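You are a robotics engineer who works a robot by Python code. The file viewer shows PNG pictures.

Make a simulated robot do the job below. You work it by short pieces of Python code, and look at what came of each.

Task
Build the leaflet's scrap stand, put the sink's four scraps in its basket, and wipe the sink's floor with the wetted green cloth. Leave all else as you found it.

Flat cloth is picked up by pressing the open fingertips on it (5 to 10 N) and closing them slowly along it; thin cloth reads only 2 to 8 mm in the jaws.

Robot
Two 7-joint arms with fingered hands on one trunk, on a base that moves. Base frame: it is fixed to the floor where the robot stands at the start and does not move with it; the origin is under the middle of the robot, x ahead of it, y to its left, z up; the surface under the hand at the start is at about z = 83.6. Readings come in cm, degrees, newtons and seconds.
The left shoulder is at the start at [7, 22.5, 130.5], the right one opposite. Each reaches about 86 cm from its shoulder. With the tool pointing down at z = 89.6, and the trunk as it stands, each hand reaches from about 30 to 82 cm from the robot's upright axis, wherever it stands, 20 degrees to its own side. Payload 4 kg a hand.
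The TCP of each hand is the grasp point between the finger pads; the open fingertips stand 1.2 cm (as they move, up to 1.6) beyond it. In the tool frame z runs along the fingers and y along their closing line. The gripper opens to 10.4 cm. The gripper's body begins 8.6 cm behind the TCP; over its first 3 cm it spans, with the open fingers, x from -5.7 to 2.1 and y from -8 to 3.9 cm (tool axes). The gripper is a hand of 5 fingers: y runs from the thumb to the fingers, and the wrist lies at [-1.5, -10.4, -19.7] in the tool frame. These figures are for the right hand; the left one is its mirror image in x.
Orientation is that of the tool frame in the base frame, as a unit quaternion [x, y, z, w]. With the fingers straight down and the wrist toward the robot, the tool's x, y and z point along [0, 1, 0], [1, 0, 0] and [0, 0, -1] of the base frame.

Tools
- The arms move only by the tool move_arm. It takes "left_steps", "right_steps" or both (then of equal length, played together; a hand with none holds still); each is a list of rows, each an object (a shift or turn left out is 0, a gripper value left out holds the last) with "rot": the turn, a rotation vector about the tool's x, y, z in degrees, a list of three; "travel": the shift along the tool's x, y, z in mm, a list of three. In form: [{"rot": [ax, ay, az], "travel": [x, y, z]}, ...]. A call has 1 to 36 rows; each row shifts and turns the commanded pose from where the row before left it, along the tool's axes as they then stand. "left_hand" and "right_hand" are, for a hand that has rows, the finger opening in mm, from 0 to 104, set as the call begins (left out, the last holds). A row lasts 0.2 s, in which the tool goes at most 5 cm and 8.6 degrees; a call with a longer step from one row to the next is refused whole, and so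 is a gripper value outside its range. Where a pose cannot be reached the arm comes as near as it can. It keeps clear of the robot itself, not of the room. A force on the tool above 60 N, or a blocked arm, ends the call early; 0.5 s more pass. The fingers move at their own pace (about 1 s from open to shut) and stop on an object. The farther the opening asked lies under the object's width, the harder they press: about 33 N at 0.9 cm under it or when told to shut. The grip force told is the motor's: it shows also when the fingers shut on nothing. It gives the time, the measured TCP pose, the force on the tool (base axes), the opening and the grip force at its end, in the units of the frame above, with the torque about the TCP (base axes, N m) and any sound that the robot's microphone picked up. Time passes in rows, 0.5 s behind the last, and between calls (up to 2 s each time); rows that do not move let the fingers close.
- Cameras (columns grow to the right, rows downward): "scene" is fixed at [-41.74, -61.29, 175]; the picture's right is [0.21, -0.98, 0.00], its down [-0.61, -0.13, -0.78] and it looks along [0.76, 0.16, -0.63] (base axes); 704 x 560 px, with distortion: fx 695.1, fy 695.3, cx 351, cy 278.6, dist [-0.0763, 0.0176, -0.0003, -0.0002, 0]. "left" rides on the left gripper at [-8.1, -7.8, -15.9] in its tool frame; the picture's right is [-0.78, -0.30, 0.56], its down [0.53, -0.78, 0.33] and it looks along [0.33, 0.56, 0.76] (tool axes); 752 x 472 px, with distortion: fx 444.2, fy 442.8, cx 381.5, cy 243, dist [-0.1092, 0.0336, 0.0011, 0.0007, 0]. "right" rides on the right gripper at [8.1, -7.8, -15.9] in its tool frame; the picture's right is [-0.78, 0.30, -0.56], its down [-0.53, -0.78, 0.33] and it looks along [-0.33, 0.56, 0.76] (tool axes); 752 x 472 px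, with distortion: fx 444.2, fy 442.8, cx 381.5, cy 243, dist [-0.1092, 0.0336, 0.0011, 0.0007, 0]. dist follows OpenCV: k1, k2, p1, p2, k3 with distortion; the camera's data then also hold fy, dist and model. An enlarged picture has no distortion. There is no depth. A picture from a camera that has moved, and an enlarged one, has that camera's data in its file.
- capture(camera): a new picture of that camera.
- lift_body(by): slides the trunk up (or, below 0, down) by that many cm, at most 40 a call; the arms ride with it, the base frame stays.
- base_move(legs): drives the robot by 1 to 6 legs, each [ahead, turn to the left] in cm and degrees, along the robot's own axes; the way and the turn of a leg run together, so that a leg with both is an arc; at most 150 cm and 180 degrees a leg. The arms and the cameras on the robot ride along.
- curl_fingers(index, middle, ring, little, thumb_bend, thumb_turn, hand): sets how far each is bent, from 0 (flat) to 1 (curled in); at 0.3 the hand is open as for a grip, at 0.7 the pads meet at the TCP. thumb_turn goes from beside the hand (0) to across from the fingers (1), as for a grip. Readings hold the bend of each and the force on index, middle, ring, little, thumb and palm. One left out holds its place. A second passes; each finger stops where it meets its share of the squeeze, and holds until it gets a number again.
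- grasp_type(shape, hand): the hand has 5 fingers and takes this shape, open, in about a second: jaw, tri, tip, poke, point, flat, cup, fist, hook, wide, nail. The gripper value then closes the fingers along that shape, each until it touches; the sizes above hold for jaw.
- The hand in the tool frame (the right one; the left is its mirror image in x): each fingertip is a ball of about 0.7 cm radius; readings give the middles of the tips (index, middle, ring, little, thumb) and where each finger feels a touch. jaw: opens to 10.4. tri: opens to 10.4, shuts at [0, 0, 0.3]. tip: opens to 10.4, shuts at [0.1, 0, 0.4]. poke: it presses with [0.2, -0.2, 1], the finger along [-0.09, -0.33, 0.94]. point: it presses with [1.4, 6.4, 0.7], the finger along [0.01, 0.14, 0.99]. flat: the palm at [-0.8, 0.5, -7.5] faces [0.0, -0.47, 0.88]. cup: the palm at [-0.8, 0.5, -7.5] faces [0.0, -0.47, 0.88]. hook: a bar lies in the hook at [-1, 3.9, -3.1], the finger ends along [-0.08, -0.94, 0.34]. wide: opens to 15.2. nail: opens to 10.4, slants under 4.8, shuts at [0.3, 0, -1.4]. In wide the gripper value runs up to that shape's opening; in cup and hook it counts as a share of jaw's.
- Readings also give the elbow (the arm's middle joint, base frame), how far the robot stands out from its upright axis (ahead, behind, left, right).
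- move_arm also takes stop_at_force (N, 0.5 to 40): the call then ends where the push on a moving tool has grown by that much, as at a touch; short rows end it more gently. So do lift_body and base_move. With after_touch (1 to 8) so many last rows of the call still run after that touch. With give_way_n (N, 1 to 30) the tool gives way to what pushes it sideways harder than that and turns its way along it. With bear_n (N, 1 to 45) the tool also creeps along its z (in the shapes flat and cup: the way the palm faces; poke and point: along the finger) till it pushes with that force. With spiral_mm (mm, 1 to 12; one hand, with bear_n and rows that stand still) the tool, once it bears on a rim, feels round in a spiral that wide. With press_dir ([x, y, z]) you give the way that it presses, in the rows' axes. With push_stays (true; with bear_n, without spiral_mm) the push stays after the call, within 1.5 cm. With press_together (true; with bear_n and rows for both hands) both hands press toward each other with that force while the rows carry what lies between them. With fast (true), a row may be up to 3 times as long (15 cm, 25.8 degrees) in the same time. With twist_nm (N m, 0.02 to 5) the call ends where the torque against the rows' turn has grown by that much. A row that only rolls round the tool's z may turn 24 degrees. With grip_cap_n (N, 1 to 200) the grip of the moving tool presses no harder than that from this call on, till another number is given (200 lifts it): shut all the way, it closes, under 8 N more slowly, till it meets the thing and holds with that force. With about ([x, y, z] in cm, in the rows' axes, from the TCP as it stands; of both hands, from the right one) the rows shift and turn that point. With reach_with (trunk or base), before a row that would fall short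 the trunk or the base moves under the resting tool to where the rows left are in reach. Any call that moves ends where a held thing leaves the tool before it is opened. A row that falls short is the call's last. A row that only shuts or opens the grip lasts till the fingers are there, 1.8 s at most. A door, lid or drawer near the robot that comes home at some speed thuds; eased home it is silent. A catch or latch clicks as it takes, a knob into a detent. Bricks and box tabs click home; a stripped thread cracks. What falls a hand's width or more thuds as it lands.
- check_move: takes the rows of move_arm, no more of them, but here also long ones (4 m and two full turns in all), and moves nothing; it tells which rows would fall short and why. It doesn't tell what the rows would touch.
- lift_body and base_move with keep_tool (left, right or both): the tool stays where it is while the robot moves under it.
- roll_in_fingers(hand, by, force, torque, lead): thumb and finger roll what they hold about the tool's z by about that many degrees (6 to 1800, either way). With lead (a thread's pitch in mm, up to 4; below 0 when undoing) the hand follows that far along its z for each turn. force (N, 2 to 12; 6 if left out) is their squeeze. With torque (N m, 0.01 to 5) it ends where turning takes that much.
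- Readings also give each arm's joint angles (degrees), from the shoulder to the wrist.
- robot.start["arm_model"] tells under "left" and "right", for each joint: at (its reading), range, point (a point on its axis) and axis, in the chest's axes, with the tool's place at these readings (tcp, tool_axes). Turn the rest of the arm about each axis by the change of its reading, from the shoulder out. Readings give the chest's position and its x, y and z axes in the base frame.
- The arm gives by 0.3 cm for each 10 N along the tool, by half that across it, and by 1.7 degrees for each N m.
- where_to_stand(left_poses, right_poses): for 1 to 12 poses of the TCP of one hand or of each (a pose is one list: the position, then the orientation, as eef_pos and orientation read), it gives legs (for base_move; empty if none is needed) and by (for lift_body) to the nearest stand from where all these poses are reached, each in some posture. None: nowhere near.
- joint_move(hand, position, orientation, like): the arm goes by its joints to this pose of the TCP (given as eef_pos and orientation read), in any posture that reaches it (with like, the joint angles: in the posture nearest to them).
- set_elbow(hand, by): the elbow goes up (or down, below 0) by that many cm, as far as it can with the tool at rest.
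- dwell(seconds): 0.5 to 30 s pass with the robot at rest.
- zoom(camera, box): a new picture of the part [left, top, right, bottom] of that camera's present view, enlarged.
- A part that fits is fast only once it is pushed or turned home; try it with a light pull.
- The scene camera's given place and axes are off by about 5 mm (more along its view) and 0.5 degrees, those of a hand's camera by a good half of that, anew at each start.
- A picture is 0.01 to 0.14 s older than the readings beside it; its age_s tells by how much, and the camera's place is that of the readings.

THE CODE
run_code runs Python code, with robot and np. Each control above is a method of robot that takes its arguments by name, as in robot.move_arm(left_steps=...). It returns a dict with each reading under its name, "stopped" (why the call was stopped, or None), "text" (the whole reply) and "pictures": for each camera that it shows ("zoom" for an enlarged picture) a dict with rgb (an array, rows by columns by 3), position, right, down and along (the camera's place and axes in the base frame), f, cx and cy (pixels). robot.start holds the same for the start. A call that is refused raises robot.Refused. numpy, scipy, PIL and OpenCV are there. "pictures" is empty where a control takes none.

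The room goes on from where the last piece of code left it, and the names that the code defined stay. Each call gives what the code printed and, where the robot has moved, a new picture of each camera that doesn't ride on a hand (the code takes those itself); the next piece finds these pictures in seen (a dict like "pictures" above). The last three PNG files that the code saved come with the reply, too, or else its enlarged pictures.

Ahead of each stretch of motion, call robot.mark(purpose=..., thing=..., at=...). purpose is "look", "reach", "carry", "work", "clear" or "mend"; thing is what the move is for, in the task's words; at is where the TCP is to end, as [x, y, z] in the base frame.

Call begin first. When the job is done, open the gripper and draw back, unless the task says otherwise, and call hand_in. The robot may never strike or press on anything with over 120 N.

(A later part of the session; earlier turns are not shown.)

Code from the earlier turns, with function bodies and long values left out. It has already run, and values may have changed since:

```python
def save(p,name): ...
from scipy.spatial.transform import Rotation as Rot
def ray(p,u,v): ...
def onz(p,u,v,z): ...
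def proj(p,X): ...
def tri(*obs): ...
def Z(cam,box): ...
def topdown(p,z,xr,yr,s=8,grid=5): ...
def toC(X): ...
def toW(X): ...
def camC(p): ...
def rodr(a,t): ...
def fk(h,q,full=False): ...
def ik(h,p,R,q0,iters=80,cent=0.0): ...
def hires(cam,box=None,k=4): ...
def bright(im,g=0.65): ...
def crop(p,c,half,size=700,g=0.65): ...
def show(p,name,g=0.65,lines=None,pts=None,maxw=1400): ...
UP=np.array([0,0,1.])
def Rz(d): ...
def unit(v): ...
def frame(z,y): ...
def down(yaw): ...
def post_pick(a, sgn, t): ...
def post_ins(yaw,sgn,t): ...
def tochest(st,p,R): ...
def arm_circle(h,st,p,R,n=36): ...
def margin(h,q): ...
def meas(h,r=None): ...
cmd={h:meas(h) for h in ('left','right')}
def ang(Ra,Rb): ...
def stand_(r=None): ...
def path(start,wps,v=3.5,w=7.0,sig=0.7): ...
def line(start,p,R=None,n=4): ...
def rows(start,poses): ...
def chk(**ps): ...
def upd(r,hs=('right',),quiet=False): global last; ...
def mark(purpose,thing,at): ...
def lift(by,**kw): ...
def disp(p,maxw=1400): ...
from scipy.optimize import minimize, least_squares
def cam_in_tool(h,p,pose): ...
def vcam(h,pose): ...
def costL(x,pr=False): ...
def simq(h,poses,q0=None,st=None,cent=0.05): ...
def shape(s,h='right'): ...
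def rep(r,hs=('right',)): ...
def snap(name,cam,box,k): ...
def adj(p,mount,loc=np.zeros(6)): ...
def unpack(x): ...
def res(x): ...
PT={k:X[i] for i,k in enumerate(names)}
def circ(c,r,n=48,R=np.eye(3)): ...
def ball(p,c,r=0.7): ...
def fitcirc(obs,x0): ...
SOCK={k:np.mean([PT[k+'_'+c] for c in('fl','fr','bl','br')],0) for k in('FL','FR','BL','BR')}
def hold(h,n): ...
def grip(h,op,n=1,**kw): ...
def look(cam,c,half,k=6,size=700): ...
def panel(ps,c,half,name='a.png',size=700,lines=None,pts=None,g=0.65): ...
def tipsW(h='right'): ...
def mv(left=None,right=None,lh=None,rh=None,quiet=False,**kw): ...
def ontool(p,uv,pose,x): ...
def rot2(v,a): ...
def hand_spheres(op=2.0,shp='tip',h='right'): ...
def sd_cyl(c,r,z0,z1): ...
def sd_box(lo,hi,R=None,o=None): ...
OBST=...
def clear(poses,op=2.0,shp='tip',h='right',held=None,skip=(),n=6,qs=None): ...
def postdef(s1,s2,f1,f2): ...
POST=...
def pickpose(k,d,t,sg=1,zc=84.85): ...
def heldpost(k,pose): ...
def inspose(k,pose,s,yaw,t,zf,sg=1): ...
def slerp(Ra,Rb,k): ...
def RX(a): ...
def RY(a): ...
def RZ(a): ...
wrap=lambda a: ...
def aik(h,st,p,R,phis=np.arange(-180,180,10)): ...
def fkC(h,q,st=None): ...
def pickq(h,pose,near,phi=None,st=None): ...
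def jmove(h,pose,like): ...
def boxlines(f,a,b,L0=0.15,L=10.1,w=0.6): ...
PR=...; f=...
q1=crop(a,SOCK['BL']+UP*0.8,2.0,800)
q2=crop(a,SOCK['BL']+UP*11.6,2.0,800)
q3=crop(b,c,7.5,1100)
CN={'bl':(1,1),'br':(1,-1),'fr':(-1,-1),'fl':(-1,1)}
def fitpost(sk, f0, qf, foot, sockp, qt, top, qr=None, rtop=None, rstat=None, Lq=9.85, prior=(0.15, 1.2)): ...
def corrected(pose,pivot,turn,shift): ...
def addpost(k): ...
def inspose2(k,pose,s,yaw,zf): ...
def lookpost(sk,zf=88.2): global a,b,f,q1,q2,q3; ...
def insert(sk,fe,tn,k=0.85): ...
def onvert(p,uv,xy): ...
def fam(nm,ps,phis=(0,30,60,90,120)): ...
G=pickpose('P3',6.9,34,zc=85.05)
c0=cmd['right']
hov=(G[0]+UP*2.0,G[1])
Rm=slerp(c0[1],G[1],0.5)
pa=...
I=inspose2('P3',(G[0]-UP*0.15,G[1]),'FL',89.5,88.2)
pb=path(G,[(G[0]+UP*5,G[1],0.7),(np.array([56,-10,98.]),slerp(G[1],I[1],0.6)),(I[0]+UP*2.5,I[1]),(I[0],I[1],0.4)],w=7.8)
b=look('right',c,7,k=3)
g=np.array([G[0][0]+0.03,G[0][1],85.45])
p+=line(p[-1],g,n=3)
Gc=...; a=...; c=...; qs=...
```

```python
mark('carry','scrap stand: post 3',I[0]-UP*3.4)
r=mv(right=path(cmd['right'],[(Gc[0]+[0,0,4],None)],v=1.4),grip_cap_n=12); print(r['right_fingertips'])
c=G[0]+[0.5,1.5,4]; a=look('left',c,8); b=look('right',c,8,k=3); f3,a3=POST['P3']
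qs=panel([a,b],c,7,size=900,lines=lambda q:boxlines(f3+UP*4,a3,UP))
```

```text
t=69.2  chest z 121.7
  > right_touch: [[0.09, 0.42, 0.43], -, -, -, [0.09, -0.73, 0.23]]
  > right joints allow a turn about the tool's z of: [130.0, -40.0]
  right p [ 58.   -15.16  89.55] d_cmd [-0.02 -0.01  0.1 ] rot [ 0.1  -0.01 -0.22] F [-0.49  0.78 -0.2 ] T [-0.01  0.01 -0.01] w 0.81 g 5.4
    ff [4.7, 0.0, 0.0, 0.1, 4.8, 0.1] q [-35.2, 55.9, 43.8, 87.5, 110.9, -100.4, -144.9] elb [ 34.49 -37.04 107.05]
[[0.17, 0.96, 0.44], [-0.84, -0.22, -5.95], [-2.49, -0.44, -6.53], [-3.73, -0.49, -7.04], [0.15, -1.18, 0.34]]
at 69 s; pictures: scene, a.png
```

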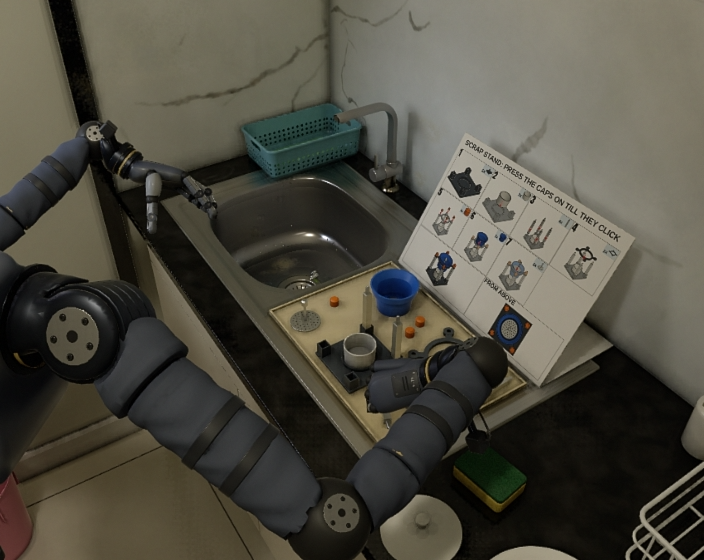

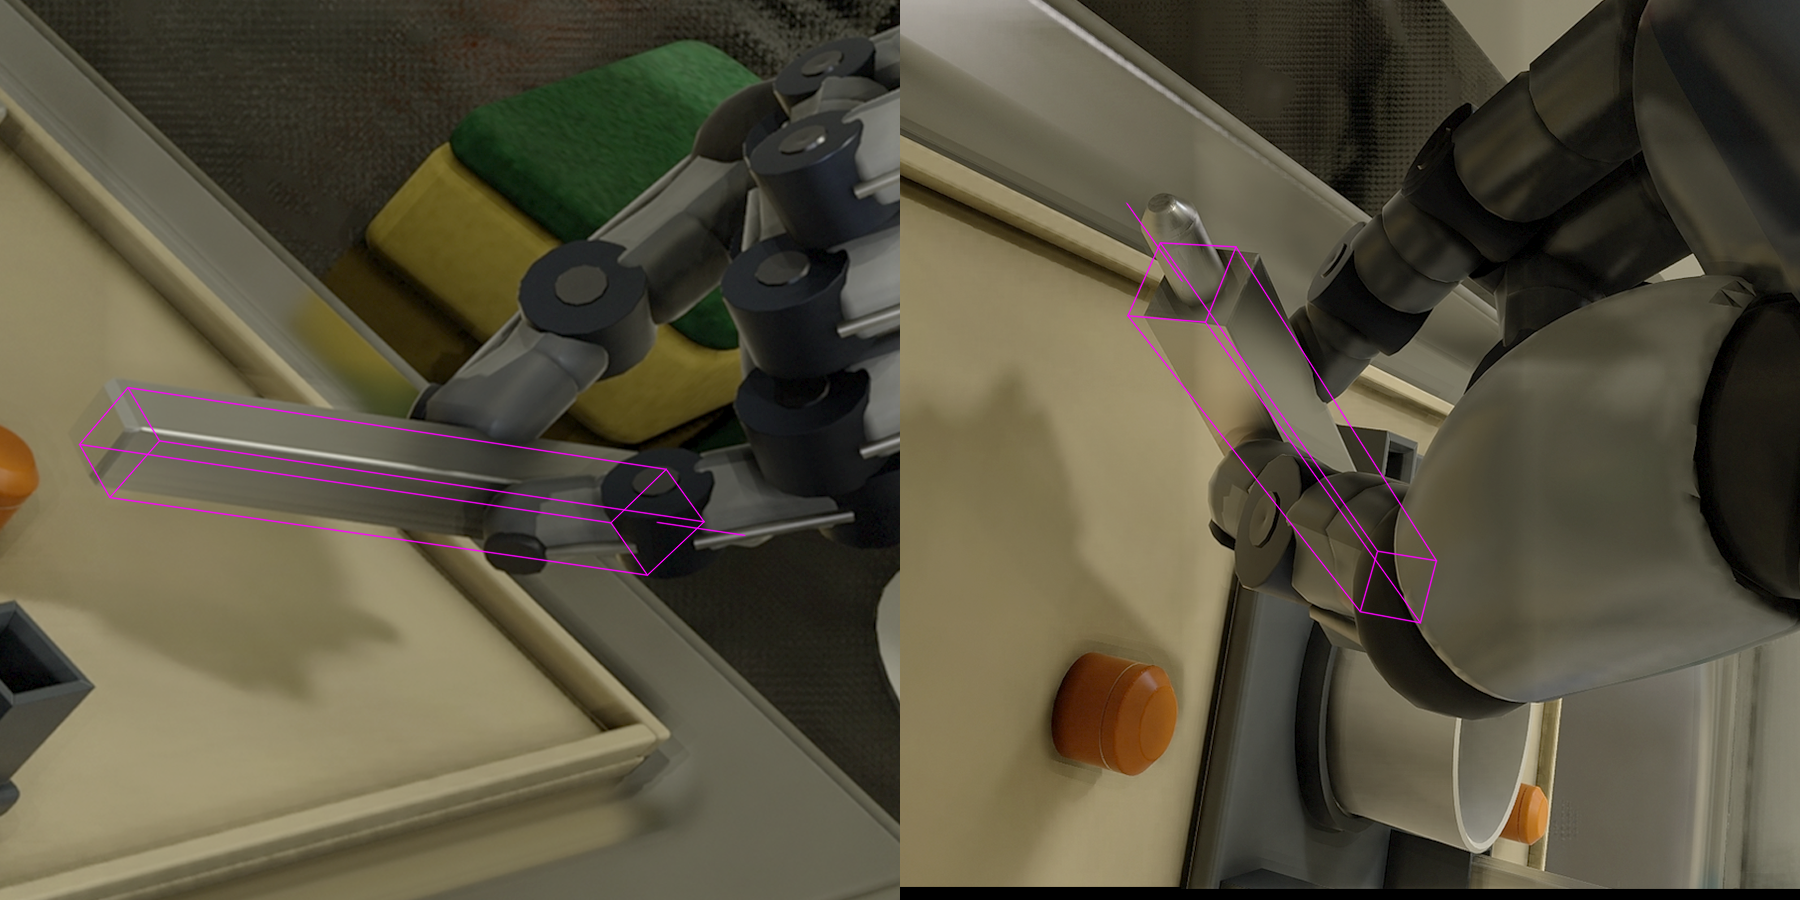

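```python
I=inspose2('P3',(Gc[0]+[0,0,-0.15],Gc[1]),'FL',89.5,88.3); I=(I[0]+UP*0.15,I[1])
c0=cmd['right']
pb=path(c0,[(np.array([56,-10,98.5]),slerp(G[1],I[1],0.6)),(I[0]+UP*2.5,I[1]),(I[0],I[1],0.4)],w=7.8)
print(len(pb),clear(pb,1.0,held=heldpost('P3',G),n=3))
r=mv(right=pb,grip_cap_n=18); print(r['right_fingertips']); lookpost('FL',88.3)
```

```text
26 [('sFL', (1.21, 'held', 25)), ('sFR', (2.55, 'held', 0)), ('cup', (2.66, 'held', 19))]
t=74.6  chest z 121.6
  > right_touch: [[0.11, 0.64, 0.32], -, -, -, [0.0, -0.61, 0.3]]
  > right joints allow a turn about the tool's z of: [120.0, -280.0]
  right p [58.21  2.93 95.45] d_cmd [-0.07 -0.05 -0.03] rot [-0.29 -0.05 -0.16] F [-0.14 -0.   -0.9 ] T [-0.01  0.01  0.02] w 0.86 g 8.3
    ff [7.5, 0.1, 0.0, 0.1, 7.5, 0.0] q [-37.0, 37.5, 32.7, 128.2, 48.2, -38.2, 68.2] elb [ 25.51 -35.81 100.29]
[[0.17, 0.96, 0.44], [-0.84, -0.22, -5.95], [-2.45, -0.34, -6.61], [-3.69, -0.48, -7.01], [-0.02, -1.22, 0.25]]
at 75 s; pictures: scene, a.png, c.png
```

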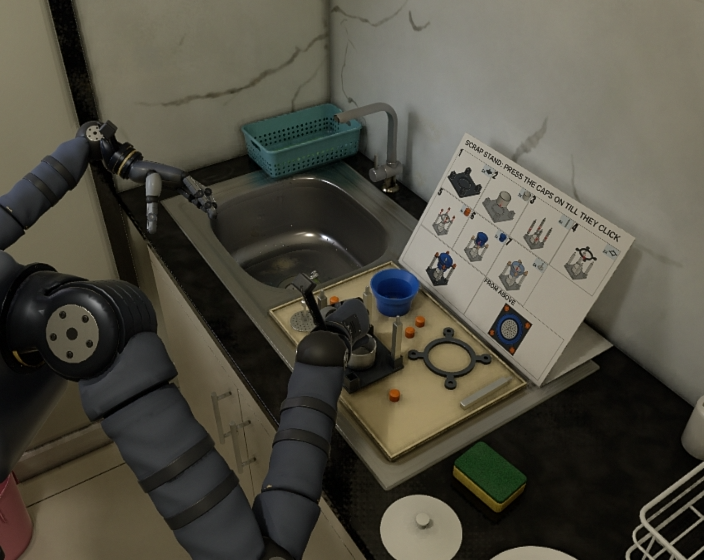

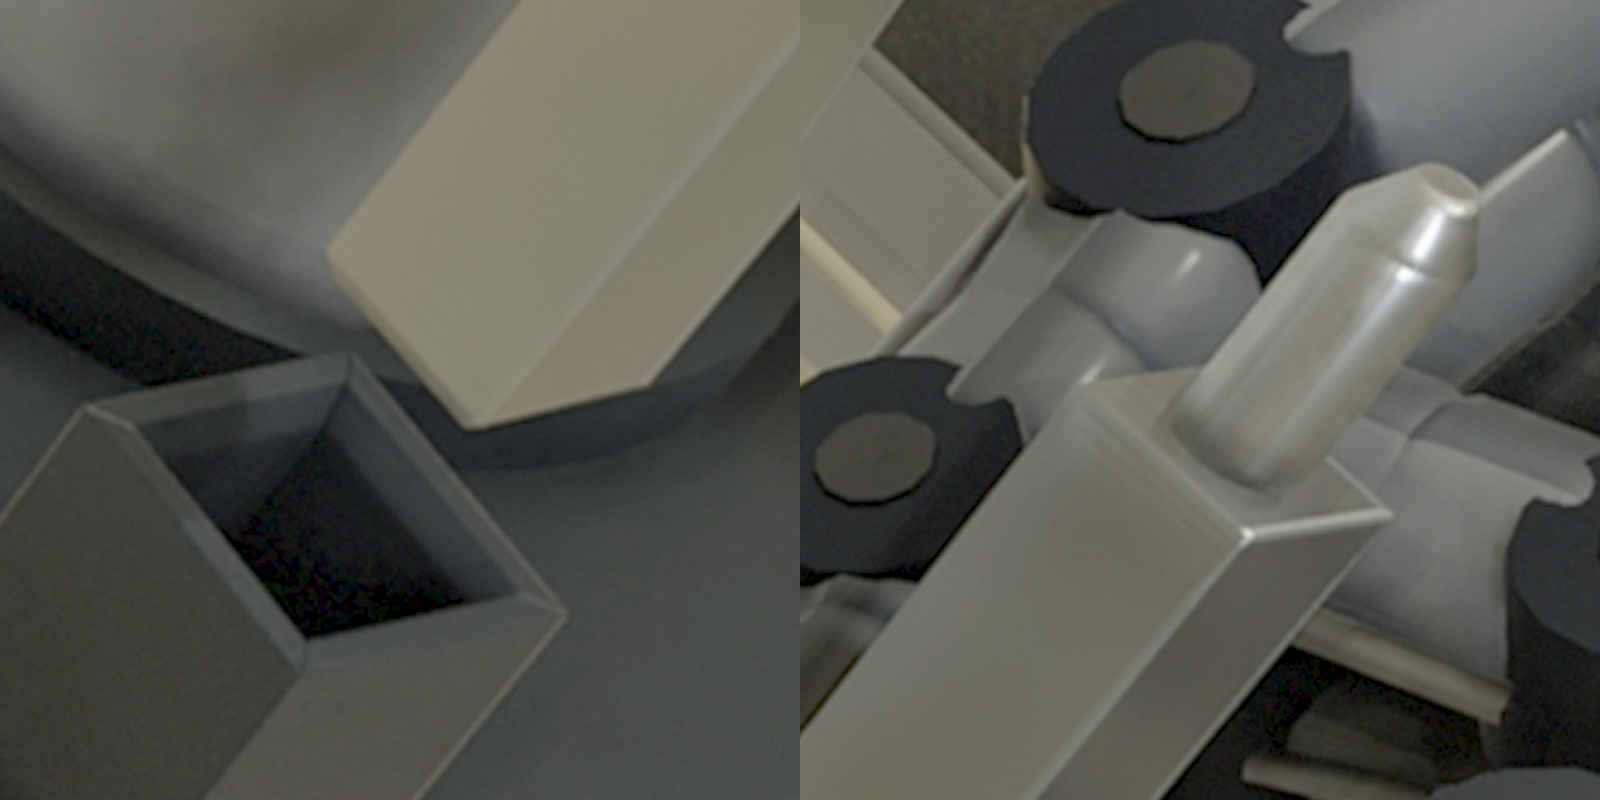

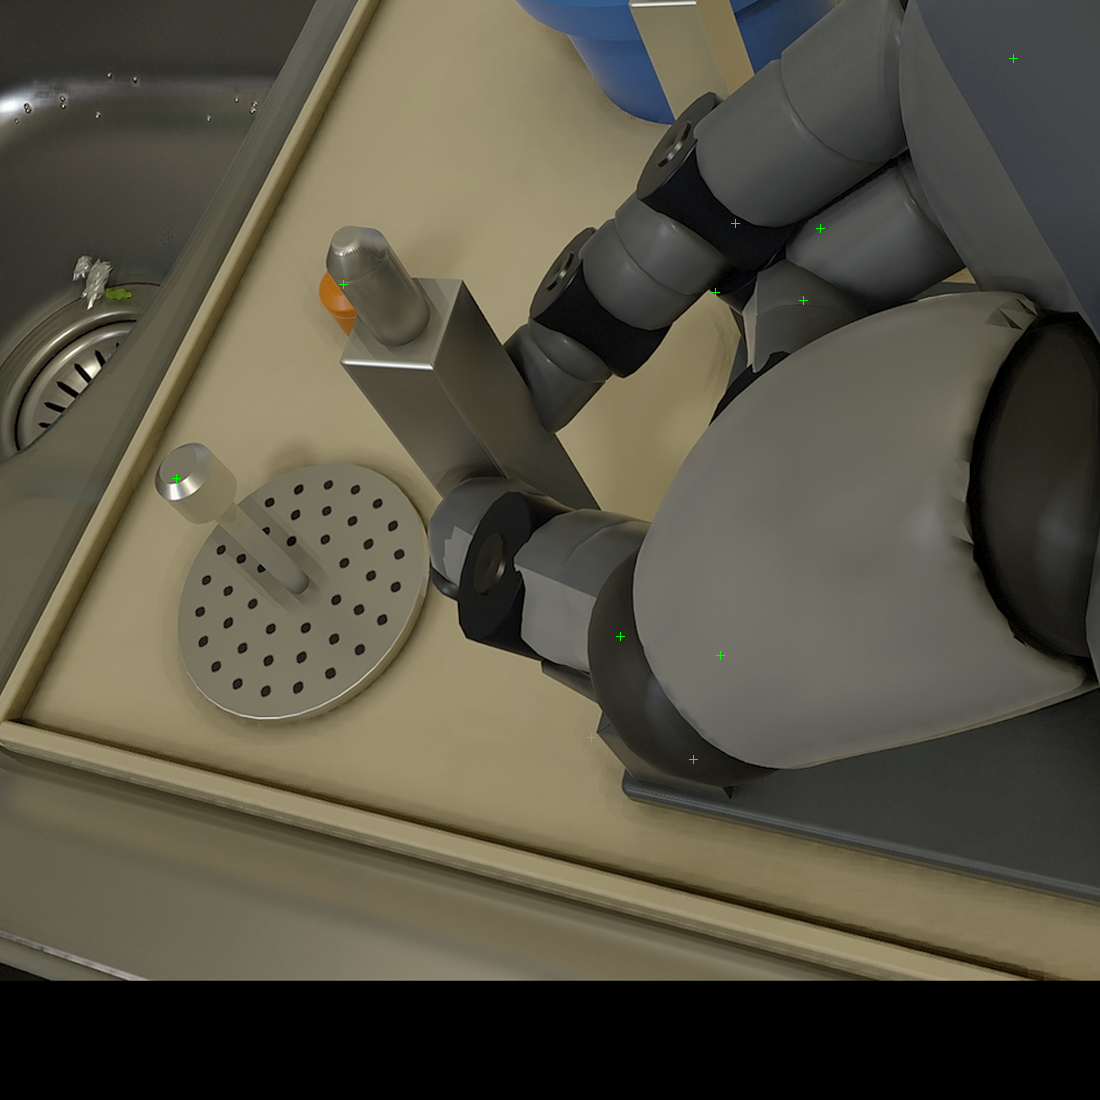

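```python
def fitpost(sk,f0,qf,foot,sockp,qt,top,qr=None,rtop=None,rstat=None,redge=None,Lq=9.87,prior=3):
    def model(x):
        R=Rot.from_rotvec(np.radians(x[3:6])).as_matrix()@PR; f=f0+x[:3]
        return (lambda k,t:f+R@np.array([CN[k][0]*0.59,CN[k][1]*0.59,0.2+t*(Lq+x[14])])),f,R
    def r(x):
        P,f,R=model(x); o=[]; la=np.r_[x[6:8],0,0,0,0]
        c1,c2=adj(qf,la),adj(qt,la); px=qf['f']/55*0.02
        for k,uv in foot.items(): o+=list((proj(c1,P(k,0))[0]-uv)/px)
        for k,uv in sockp.items(): o+=list((proj(c1,SOCK[sk]*[1,1,0]+[0,0,87]+PR@np.array([*CN[k],0])*0.915)[0]-uv)/px)
        for k,uv in top.items(): o+=list((proj(c2,P(k,1))[0]-uv)/px)
        c3=adj(qr,x[8:14])
        for k,uv in rtop.items(): o+=list((proj(c3,P(k,1))[0]-uv)/2)
        for X_,uv in rstat: o+=list((proj(c3,X_)[0]-uv)/2.5)
        for k,uv in (redge or {}).items():
            e0,e1=proj(c3,[P(k,1),P(k,0)]); d=unit(e1-e0); w=np.array(uv)-e0; o.append((d[0]*w[1]-d[1]*w[0])/2)
        o+=list(x[:3]/0.5)+list(x[3:6]/prior)+list(x[8:11]/0.15)+list(x[11:14]/0.15)+[x[14]/0.03]
        return np.array(o)
    s=least_squares(r,np.zeros(15)); C=np.linalg.inv(s.jac.T@s.jac); P,f,R=model(s.x)
    print('foot - socket',f-np.array([*SOCK[sk][:2],87]),'+-',np.sqrt(np.diag(C))[:3],'turn',s.x[3:6],'+-',np.sqrt(np.diag(C))[3:6],'len',Lq+s.x[14],'rms %.2f'%np.sqrt(np.mean(s.fun**2)),'cam',s.x[6:14])
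    return f,s.x[3:6]
fe,tn=fitpost('FL',f,q1,dict(bl=(328,250),fl=(478,422),fr=(650,383)),dict(bl=(82,406),br=(352,352),fr=(568,613),fl=(300,676)),q2,dict(bl=(283,384),fl=(447,534),fr=(593,513)),
  q3,dict(fl=(342,361),fr=(433,366),br=(462,280)),[(PT['knob'],(177,470)),(PT['FL_fl'],(597,733)),(PT['cap1'],(347,281))],dict(fl=(441,497),br=(597,505),fr=(505,476)))
```

```text
foot - socket [-0.09  0.08  1.36] +- [0.02 0.04 0.03] turn [ 1.77 -0.41  2.37] +- [0.21 0.12 0.58] len 9.866690164327235 rms 0.52 cam [-0.03 -0.03 -0.07  0.16  0.1   0.04 -0.03 -0.03]
at 75 s; pictures: none, as the robot has not moved
```

```python
zf=insert('FL',fe,tn,0.95)
```

```text
t=77.9  chest z 121.7
  > right_touch: [[0.18, 0.6, 0.37], -, -, -, [0.2, -0.59, 0.17]]
  > right joints allow a turn about the tool's z of: [120.0, -320.0]
  right p [58.21  2.98 91.77] d_cmd [-0.18 -0.12  0.23] rot [ 0.32 -0.17 -0.22] F [1.34 0.49 3.5 ] T [ 0.01 -0.05 -0.01] w 0.88 g 15.1
    ff [9.7, 0.0, 0.0, 0.1, 9.2, 0.0] q [-35.3, 34.3, 27.7, 125.6, 41.0, -36.3, 69.3] elb [ 24.69 -34.63  98.76]
foot z 84.4
at 78 s; pictures: scene, a.png
```

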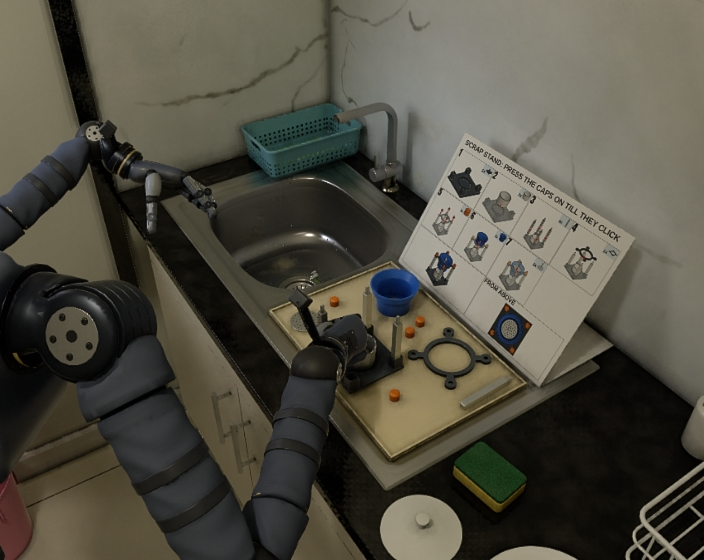

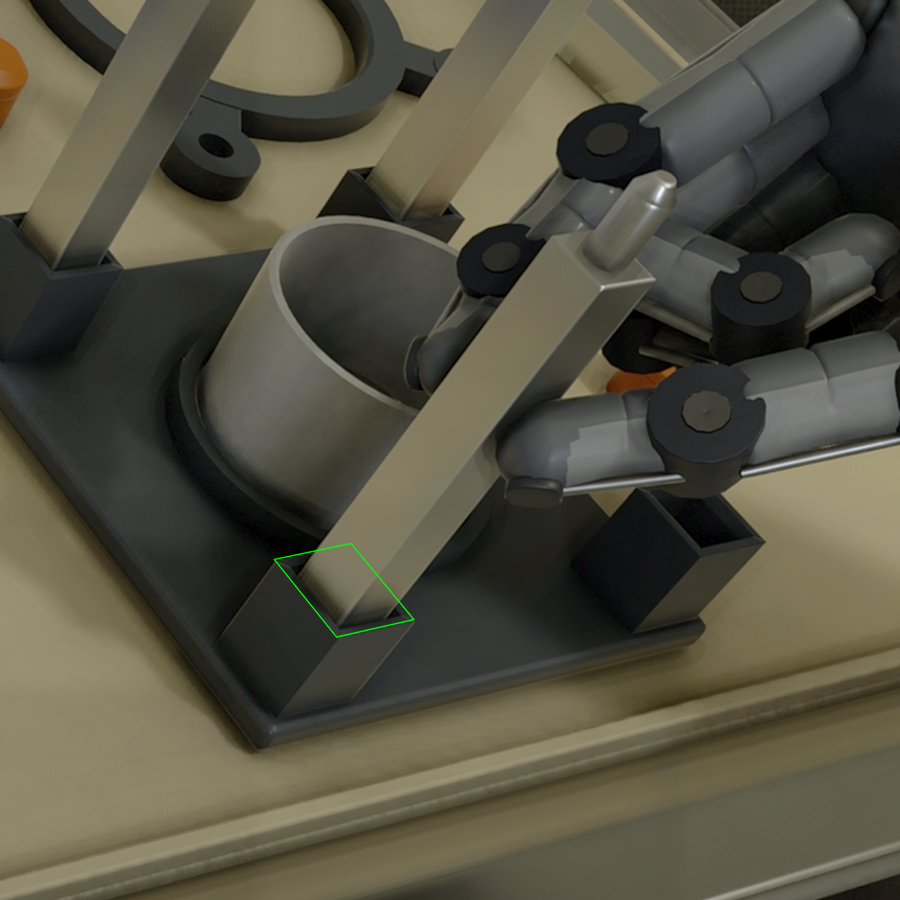

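```python
addpost('FL'); OBST['rimR']=sd_box([55.2,-21.75,84],[84.1,-21.3,84.6])
q=crop(a,SOCK['FL']+UP*3.5,7.5,900); print(onvert(q,(603,288),SOCK['FL'][:2]+[-.59,.59]))
G=pickpose('P4',7,11,zc=85.12); G=(G[0]+[0,0.4,0],G[1]); print(G[0],'pick',clear([G],1.9))
c0=cmd['right']; hov=(G[0]+UP*2.0,G[1])
pa=path(c0,[(c0[0]+[0,-3,2.2],c0[1],0.6),(np.array([58.5,-12,99.]),slerp(c0[1],G[1],0.15)),(np.array([69,-18.5,97.]),slerp(c0[1],G[1],0.7)),(G[0]+[-1,0,5.5],G[1]),(hov[0],hov[1],0.5)],w=7.8)
I=inspose2('P4',(G[0]-UP*0.15,G[1]),'FR',89.5,88.2); print('ins',clear([(I[0]-UP*3.3,I[1])],2.0))
pb=path(G,[(G[0]+[-1,0,5],G[1],0.7),(np.array([67,-17,98.]),slerp(G[1],I[1],0.45)),(np.array([58.5,-11,98.]),slerp(G[1],I[1],0.9)),(I[0]+UP*2,I[1]),(I[0],I[1],0.4)],w=7.8)
qs=simq('right',pa+pb,cent=0.02); print(len(pa),len(pb)); print(qs[::4].round())
print(clear(pa[3:],2.8,qs=qs[3:len(pa)])); print(clear(pb[2:],1.0,held=heldpost('P4',G),qs=qs[len(pa)+2:]))
print(chk(right=pa+[G])['text'][:300]); print(chk(right=(pa+pb)[::2])['text'][:300])
```

```text
(array([57.65,  4.24, 94.78]), np.float64(0.07777120720703115))
[ 78.23 -18.92  85.53] pick [('rimR', (0.19, 'f0tip', 0)), ('counter', (0.42, 'f0tip', 0)), ('leaflet', (1.63, 'camera', 0)), ('ring', (2.15, 'thumb', 0)), ('sponge', (5.23, 'f3', 0)), ('postBR', (9.57, 'wrist', 0))]
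ins [('lid', (2.24, 'wrist', 0)), ('cap4', (2.57, 'f3', 0)), ('counter', (3.26, 'f3', 0)), ('sFR', (3.42, 'f3', 0)), ('rimF', (3.43, 'f3', 0)), ('cup', (3.9, 'f0tip', 0))]
22 22
[[ -35.   33.   28.  126.   42.  -37.   68.    0.]
 [ -42.   30.   49.  131.   56.  -50.   62.    0.]
 [ -36.   36.   60.  130.   49.  -80.   75.    0.]
 [ -25.   57.   44.  115.   40. -104.   97.    0.]
 [  27.   72.  -21.   77.   45. -112.  112.    0.]
 [  53.   58.  -45.   43.   37. -107.  106.    0.]
 [  51.   61.  -46.   50.   41. -109.  108.    0.]
 [  25.   95.  -41.   95.   69.  -82.  126.    0.]
 [  37.  121.  -70.  120.   60.  -35.  137.    0.]
 [  79.  129. -111.  124.   29.  -10.  137.    0.]
 [ 105.  131. -138.  116.   32.   18.  111.    0.]]
[('rimR', (1.84, 'f0tip', 18)), ('counter', (2.42, 'f0tip', 18)), ('leaflet', (2.61, 'camera', 18)), ('ring', (3.02, 'thumbtip', 18)), ('postBR', (4.49, 'f0', 0)), ('postFL', (4.53, 'thumbtip', 0))]
[('sFR', (0.94, 'held', 19)), ('cup', (2.79, 'held', 19)), ('plate', (3.15, 'held', 19)), ('rimR', (3.25, 'held', 0)), ('counter', (3.4, 'held', 0)), ('rimF', (4.02, 'held', 19))]
every row is in reach
right fingertips at the last pose, as now bent (base frame): [[41.2, -69.5, 85.2], [42.2, -68.8, 91.5], [41.3, -67.6, 92.5], [40.6, -66.8, 93.3], [42.7, -68.0, 85.4]]
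every row is in reach
right fingertips at the last pose, as now bent (base frame): [[37.3, -45.9, 95.4], [32.0, -49.5, 95.6], [31.1, -50.0, 94.2], [30.5, -50.5, 93.1], [35.7, -44.5, 95.5]]
at 78 s; pictures: scene
```

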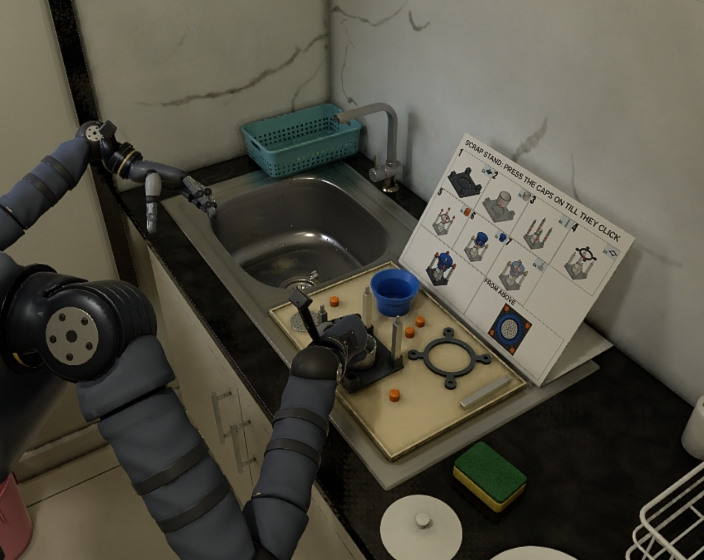

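```python
mark('clear','scrap stand: post 3',c0[0]+[0,-3,2])
mark('reach','scrap stand: post 4',G[0])
r=mv(right=hold('right',2)+pa,rh=28); print(tipsW()[[0,4]])
c=G[0]+UP*0.5
a=look('left',c,7); b=look('right',c,7,k=3); s=look('scene',c,7)
qs=panel([a,b,s],c,5.5,size=640,lines=lambda q:boxlines(*POST['P4'],UP)+[(np.array([[70,-21.2,84.56],[84,-21.37,84.56]]),(0,255,255))]+[(ball(q,t),(0,255,0)) for t in tipsW()[[0,4]]])
```

```text
t=84.7  chest z 121.6
  > right joints allow a turn about the tool's z of: [10.0, -160.0]
  right p [ 78.38 -18.91  87.55] d_cmd [0.14 0.02 0.02] rot [0.07 0.17 0.07] F [0.71 0.28 0.3 ] T [-0.01  0.01  0.  ] w 2.68 g 0.0
    ff [0.0, 0.1, 0.0, 0.0, 0.0, 0.0] q [49.6, 54.6, -33.0, 41.4, 26.6, -108.2, 101.8] elb [ 50.86 -18.12 109.53]
[[ 78.32 -20.97  87.05]
 [ 78.29 -16.71  87.24]]
at 85 s; pictures: scene, a.png
```

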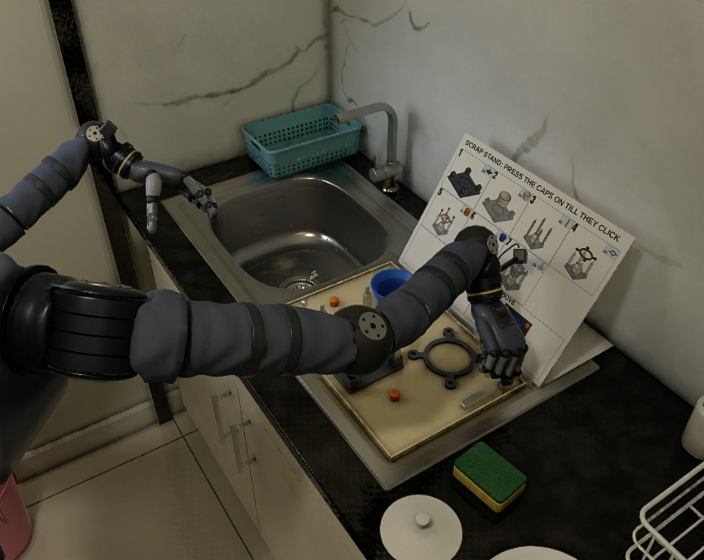

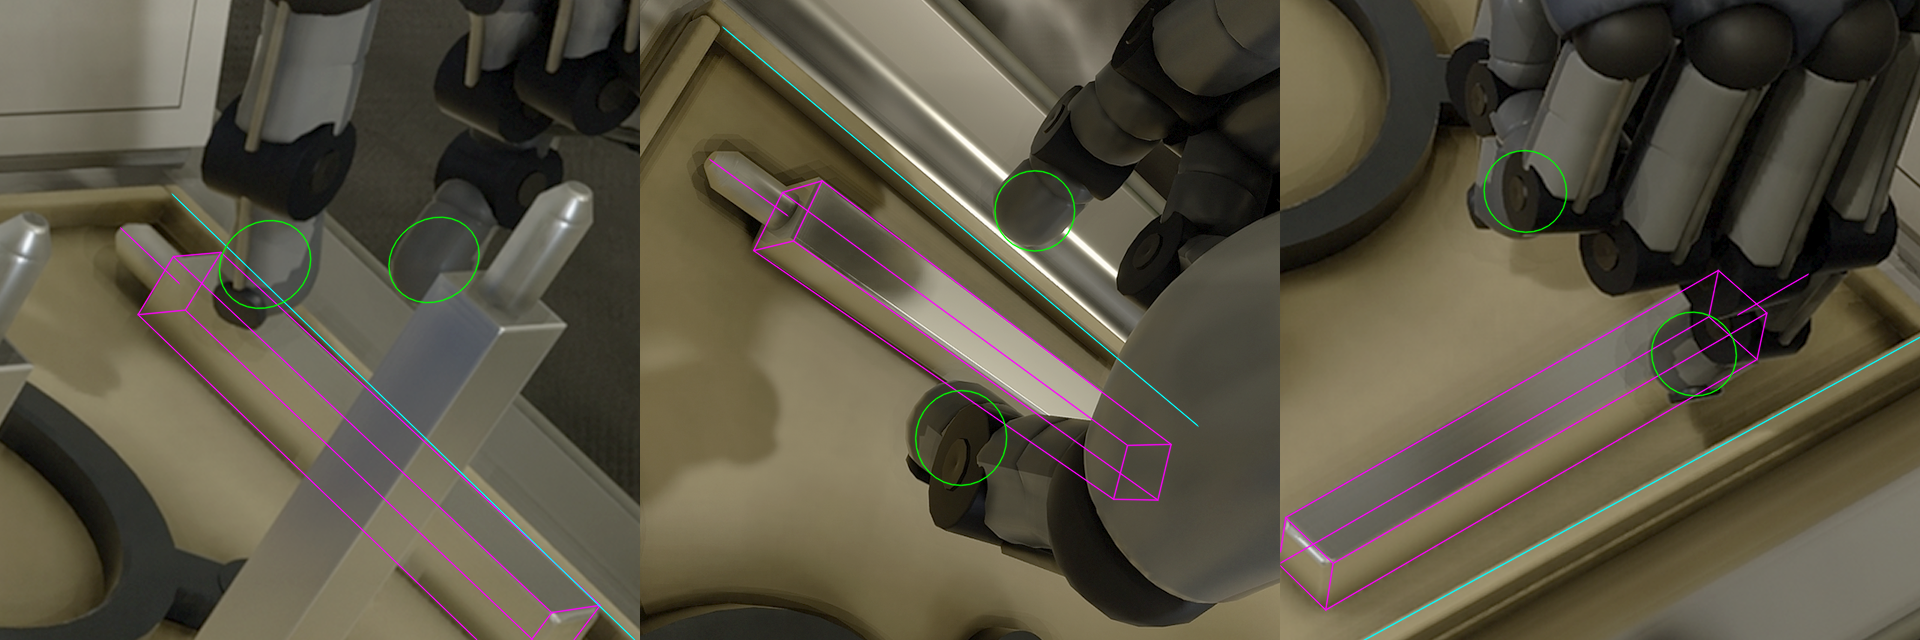

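```python
g=np.array([G[0][0],G[0][1]-0.06,85.53])
p=line(cmd['right'],g+UP*0.8,n=3); p+=line(p[-1],g,n=4)
r=mv(right=p,rh=20,stop_at_force=3); print(tipsW()[[0,4]])
if cmd['right'][0][2]<85.7:
    r=grip('right',0,n=3,grip_cap_n=13); print(r['right_fingertips'])
    Gc=cmd['right']
c=G[0]+[-2,0,0]; s=look('scene',c,8); b=look('right',c,8,k=3); qs=panel([s,b],c,7,size=900,lines=lambda q:boxlines(*POST['P4'],UP))
```

```text
t=86.3 STOPPED: stopped in row 6 (right hand): the force on the tool changed by as much as was asked; the commanded pose now lies on the row's line, as far along as the tool got chest z 121.6
  > right joints allow a turn about the tool's z of: [10.0, -160.0]
  > stopped in row 6 (right hand): the force on the tool changed by as much as was asked; the commanded pose now lies on the row's line, as far along as the tool got
  right p [ 78.26 -18.98  86.22] d_cmd [0.03 0.   0.  ] rot [0.09 0.16 0.22] F [-0.64  0.35 -0.5 ] T [ 0.05  0.02 -0.01] w 1.88 g 0.0
    ff [0.1, 0.0, 0.0, 0.0, 0.1, 0.0] q [48.8, 53.8, -32.8, 39.9, 26.4, -106.3, 102.1] elb [ 50.73 -17.91 109.42]
[[ 78.27 -20.77  85.84]
 [ 78.24 -17.2   85.94]]
at 86 s; pictures: scene, a.png
```

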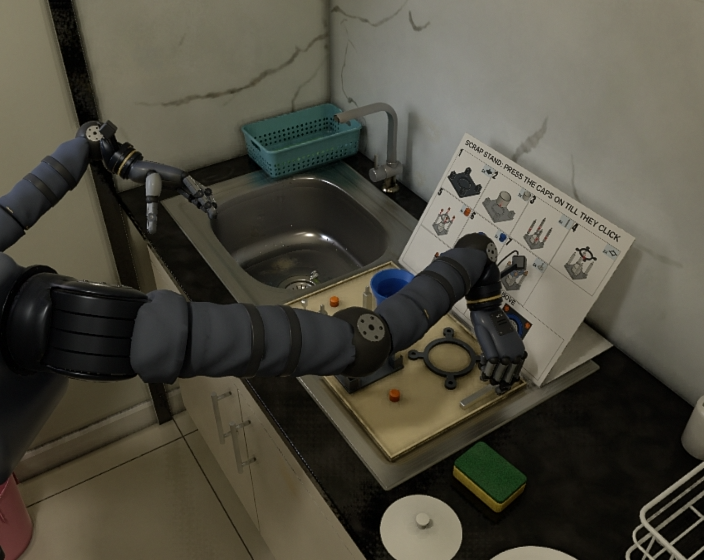

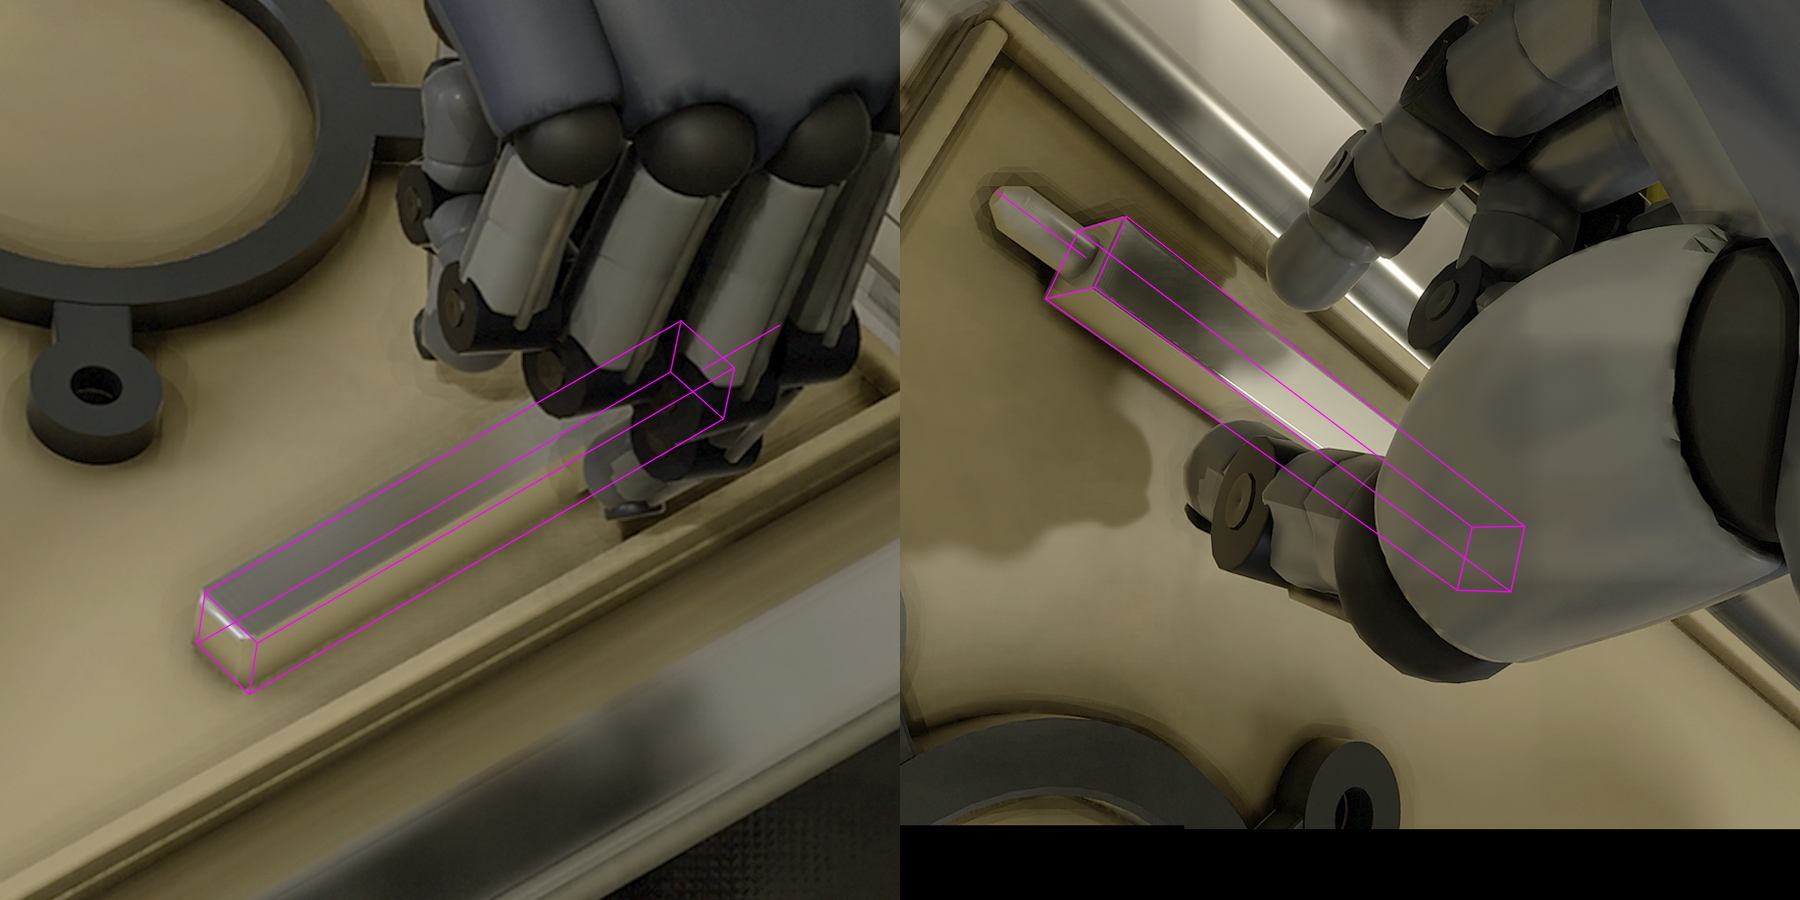

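```python
g=np.array([G[0][0],G[0][1]+0.3,85.53])
p=line(cmd['right'],g+[0,-0.05,0.45],n=1); p+=line(p[-1],g,n=3)
r=mv(right=p,stop_at_force=3.5); print(tipsW()[[0,4]])
if cmd['right'][0][2]<85.7:
    r=grip('right',0,n=3,grip_cap_n=13); print(r['right_fingertips'])
    Gc=cmd['right']
s=look('scene',c,8); b=look('right',c,8,k=3); qs=panel([s,b],c,7,size=900,lines=lambda q:boxlines(*POST['P4'],UP))
```

```text
t=87.6  chest z 121.6
  > right joints allow a turn about the tool's z of: [10.0, -160.0]
  right p [ 78.17 -18.52  85.66] d_cmd [-0.06  0.1   0.13] rot [ 0.18 -0.05  0.21] F [-0.42  0.14  1.  ] T [-0.01 -0.03 -0.02] w 1.75 g 0.1
    ff [0.1, 0.0, 0.1, 0.0, 0.0, 0.0] q [48.7, 52.9, -32.8, 39.0, 26.1, -105.6, 102.5] elb [ 50.92 -16.94 109.06]
[[ 78.18 -20.28  85.25]
 [ 78.15 -16.74  85.39]]
t=89.2  chest z 121.6
  > left_mean force: [0.06, 0.02, -0.13]
  > right_mean force: [-0.03, -0.07, 0.29]
  > right_touch: [[0.52, 0.54, 0.43], -, -, -, [0.05, -0.75, 0.23]]
  > right joints allow a turn about the tool's z of: [10.0, -160.0]
  right p [ 78.15 -18.54  85.71] d_cmd [-0.08  0.08  0.18] rot [0.03 0.02 0.23] F [0.14 0.99 0.7 ] T [ 0.   -0.03 -0.05] w 0.54 g 12.9
    ff [12.2, 0.0, 0.1, 0.1, 12.0, 0.0] q [48.9, 52.8, -32.9, 38.8, 26.0, -105.6, 102.4] elb [ 51.1  -16.91 109.22]
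[[0.57, 0.91, 0.58], [-0.78, -0.45, -5.61], [-2.55, -0.72, -6.42], [-3.52, -0.65, -6.94], [-0.03, -1.09, 0.41]]
at 89 s; pictures: scene, a.png
```

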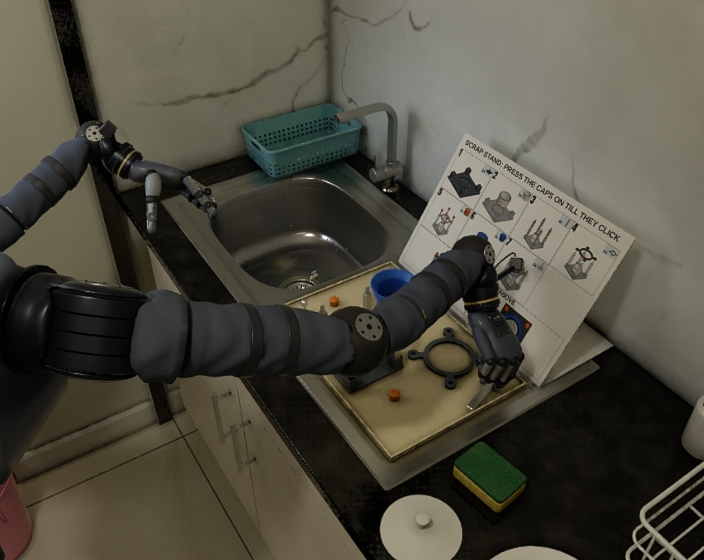

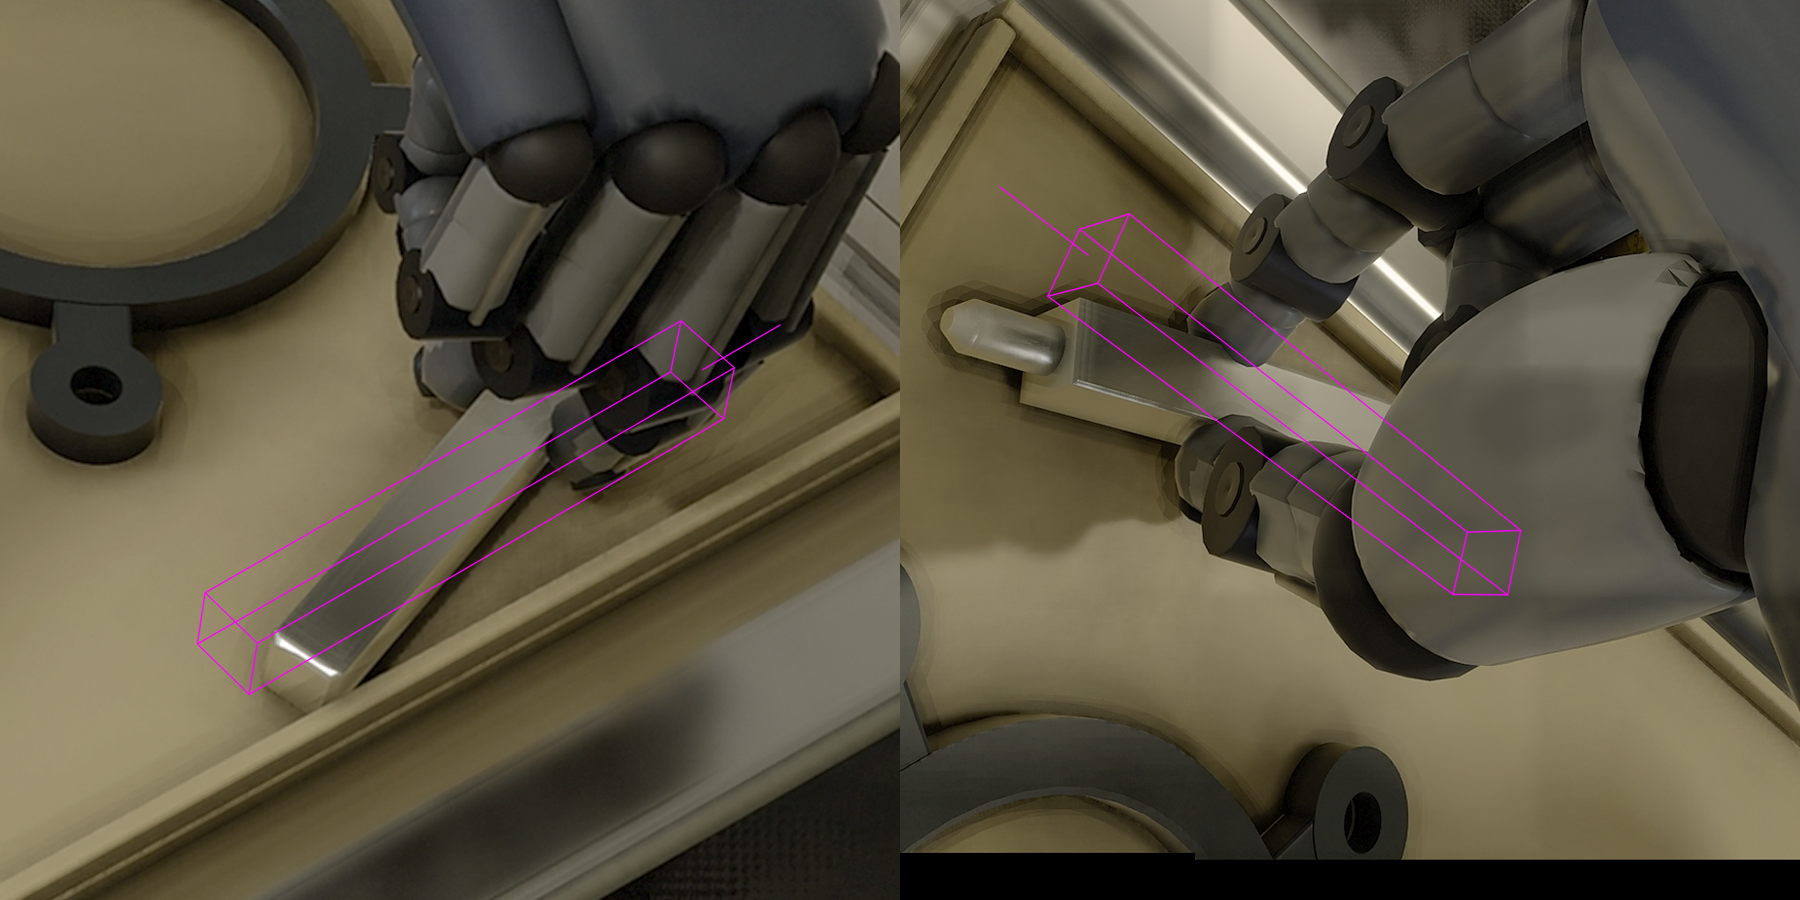

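```python
mark('carry','scrap stand: post 4',I[0]-UP*3.4)
r=mv(right=path(cmd['right'],[(Gc[0]+[-0.5,0,2.2],None)],v=0.8),grip_cap_n=8); print(r['right_fingertips'])
c=G[0]+[-2,0,2]; s=look('scene',c,8); b=look('right',c,8,k=3); f4,a4=POST['P4']; qs=panel([s,b],c,7,size=900,lines=lambda q:boxlines(f4+[-0.5,0.75,2.2],a4,UP))
```

```text
t=90.6  chest z 121.6
  > right_touch: [[0.11, 0.56, 0.41], -, -, -, [0.11, -0.52, 0.31]]
  > right joints allow a turn about the tool's z of: [10.0, -160.0]
  right p [ 77.75 -18.67  87.91] d_cmd [ 0.01 -0.05  0.18] rot [ 0.18 -0.05  0.21] F [ 0.35  0.49 -0.3 ] T [-0.03 -0.    0.01] w 0.51 g 8.0
    ff [8.0, 0.1, 0.0, 0.0, 8.0, 0.1] q [47.4, 55.3, -31.5, 44.7, 27.1, -109.6, 103.0] elb [ 50.6  -18.53 109.59]
[[0.03, 1.0, 0.35], [-0.78, -0.26, -5.93], [-2.46, -0.44, -6.55], [-3.71, -0.66, -7.03], [0.12, -1.19, 0.23]]
at 91 s; pictures: scene, a.png
```

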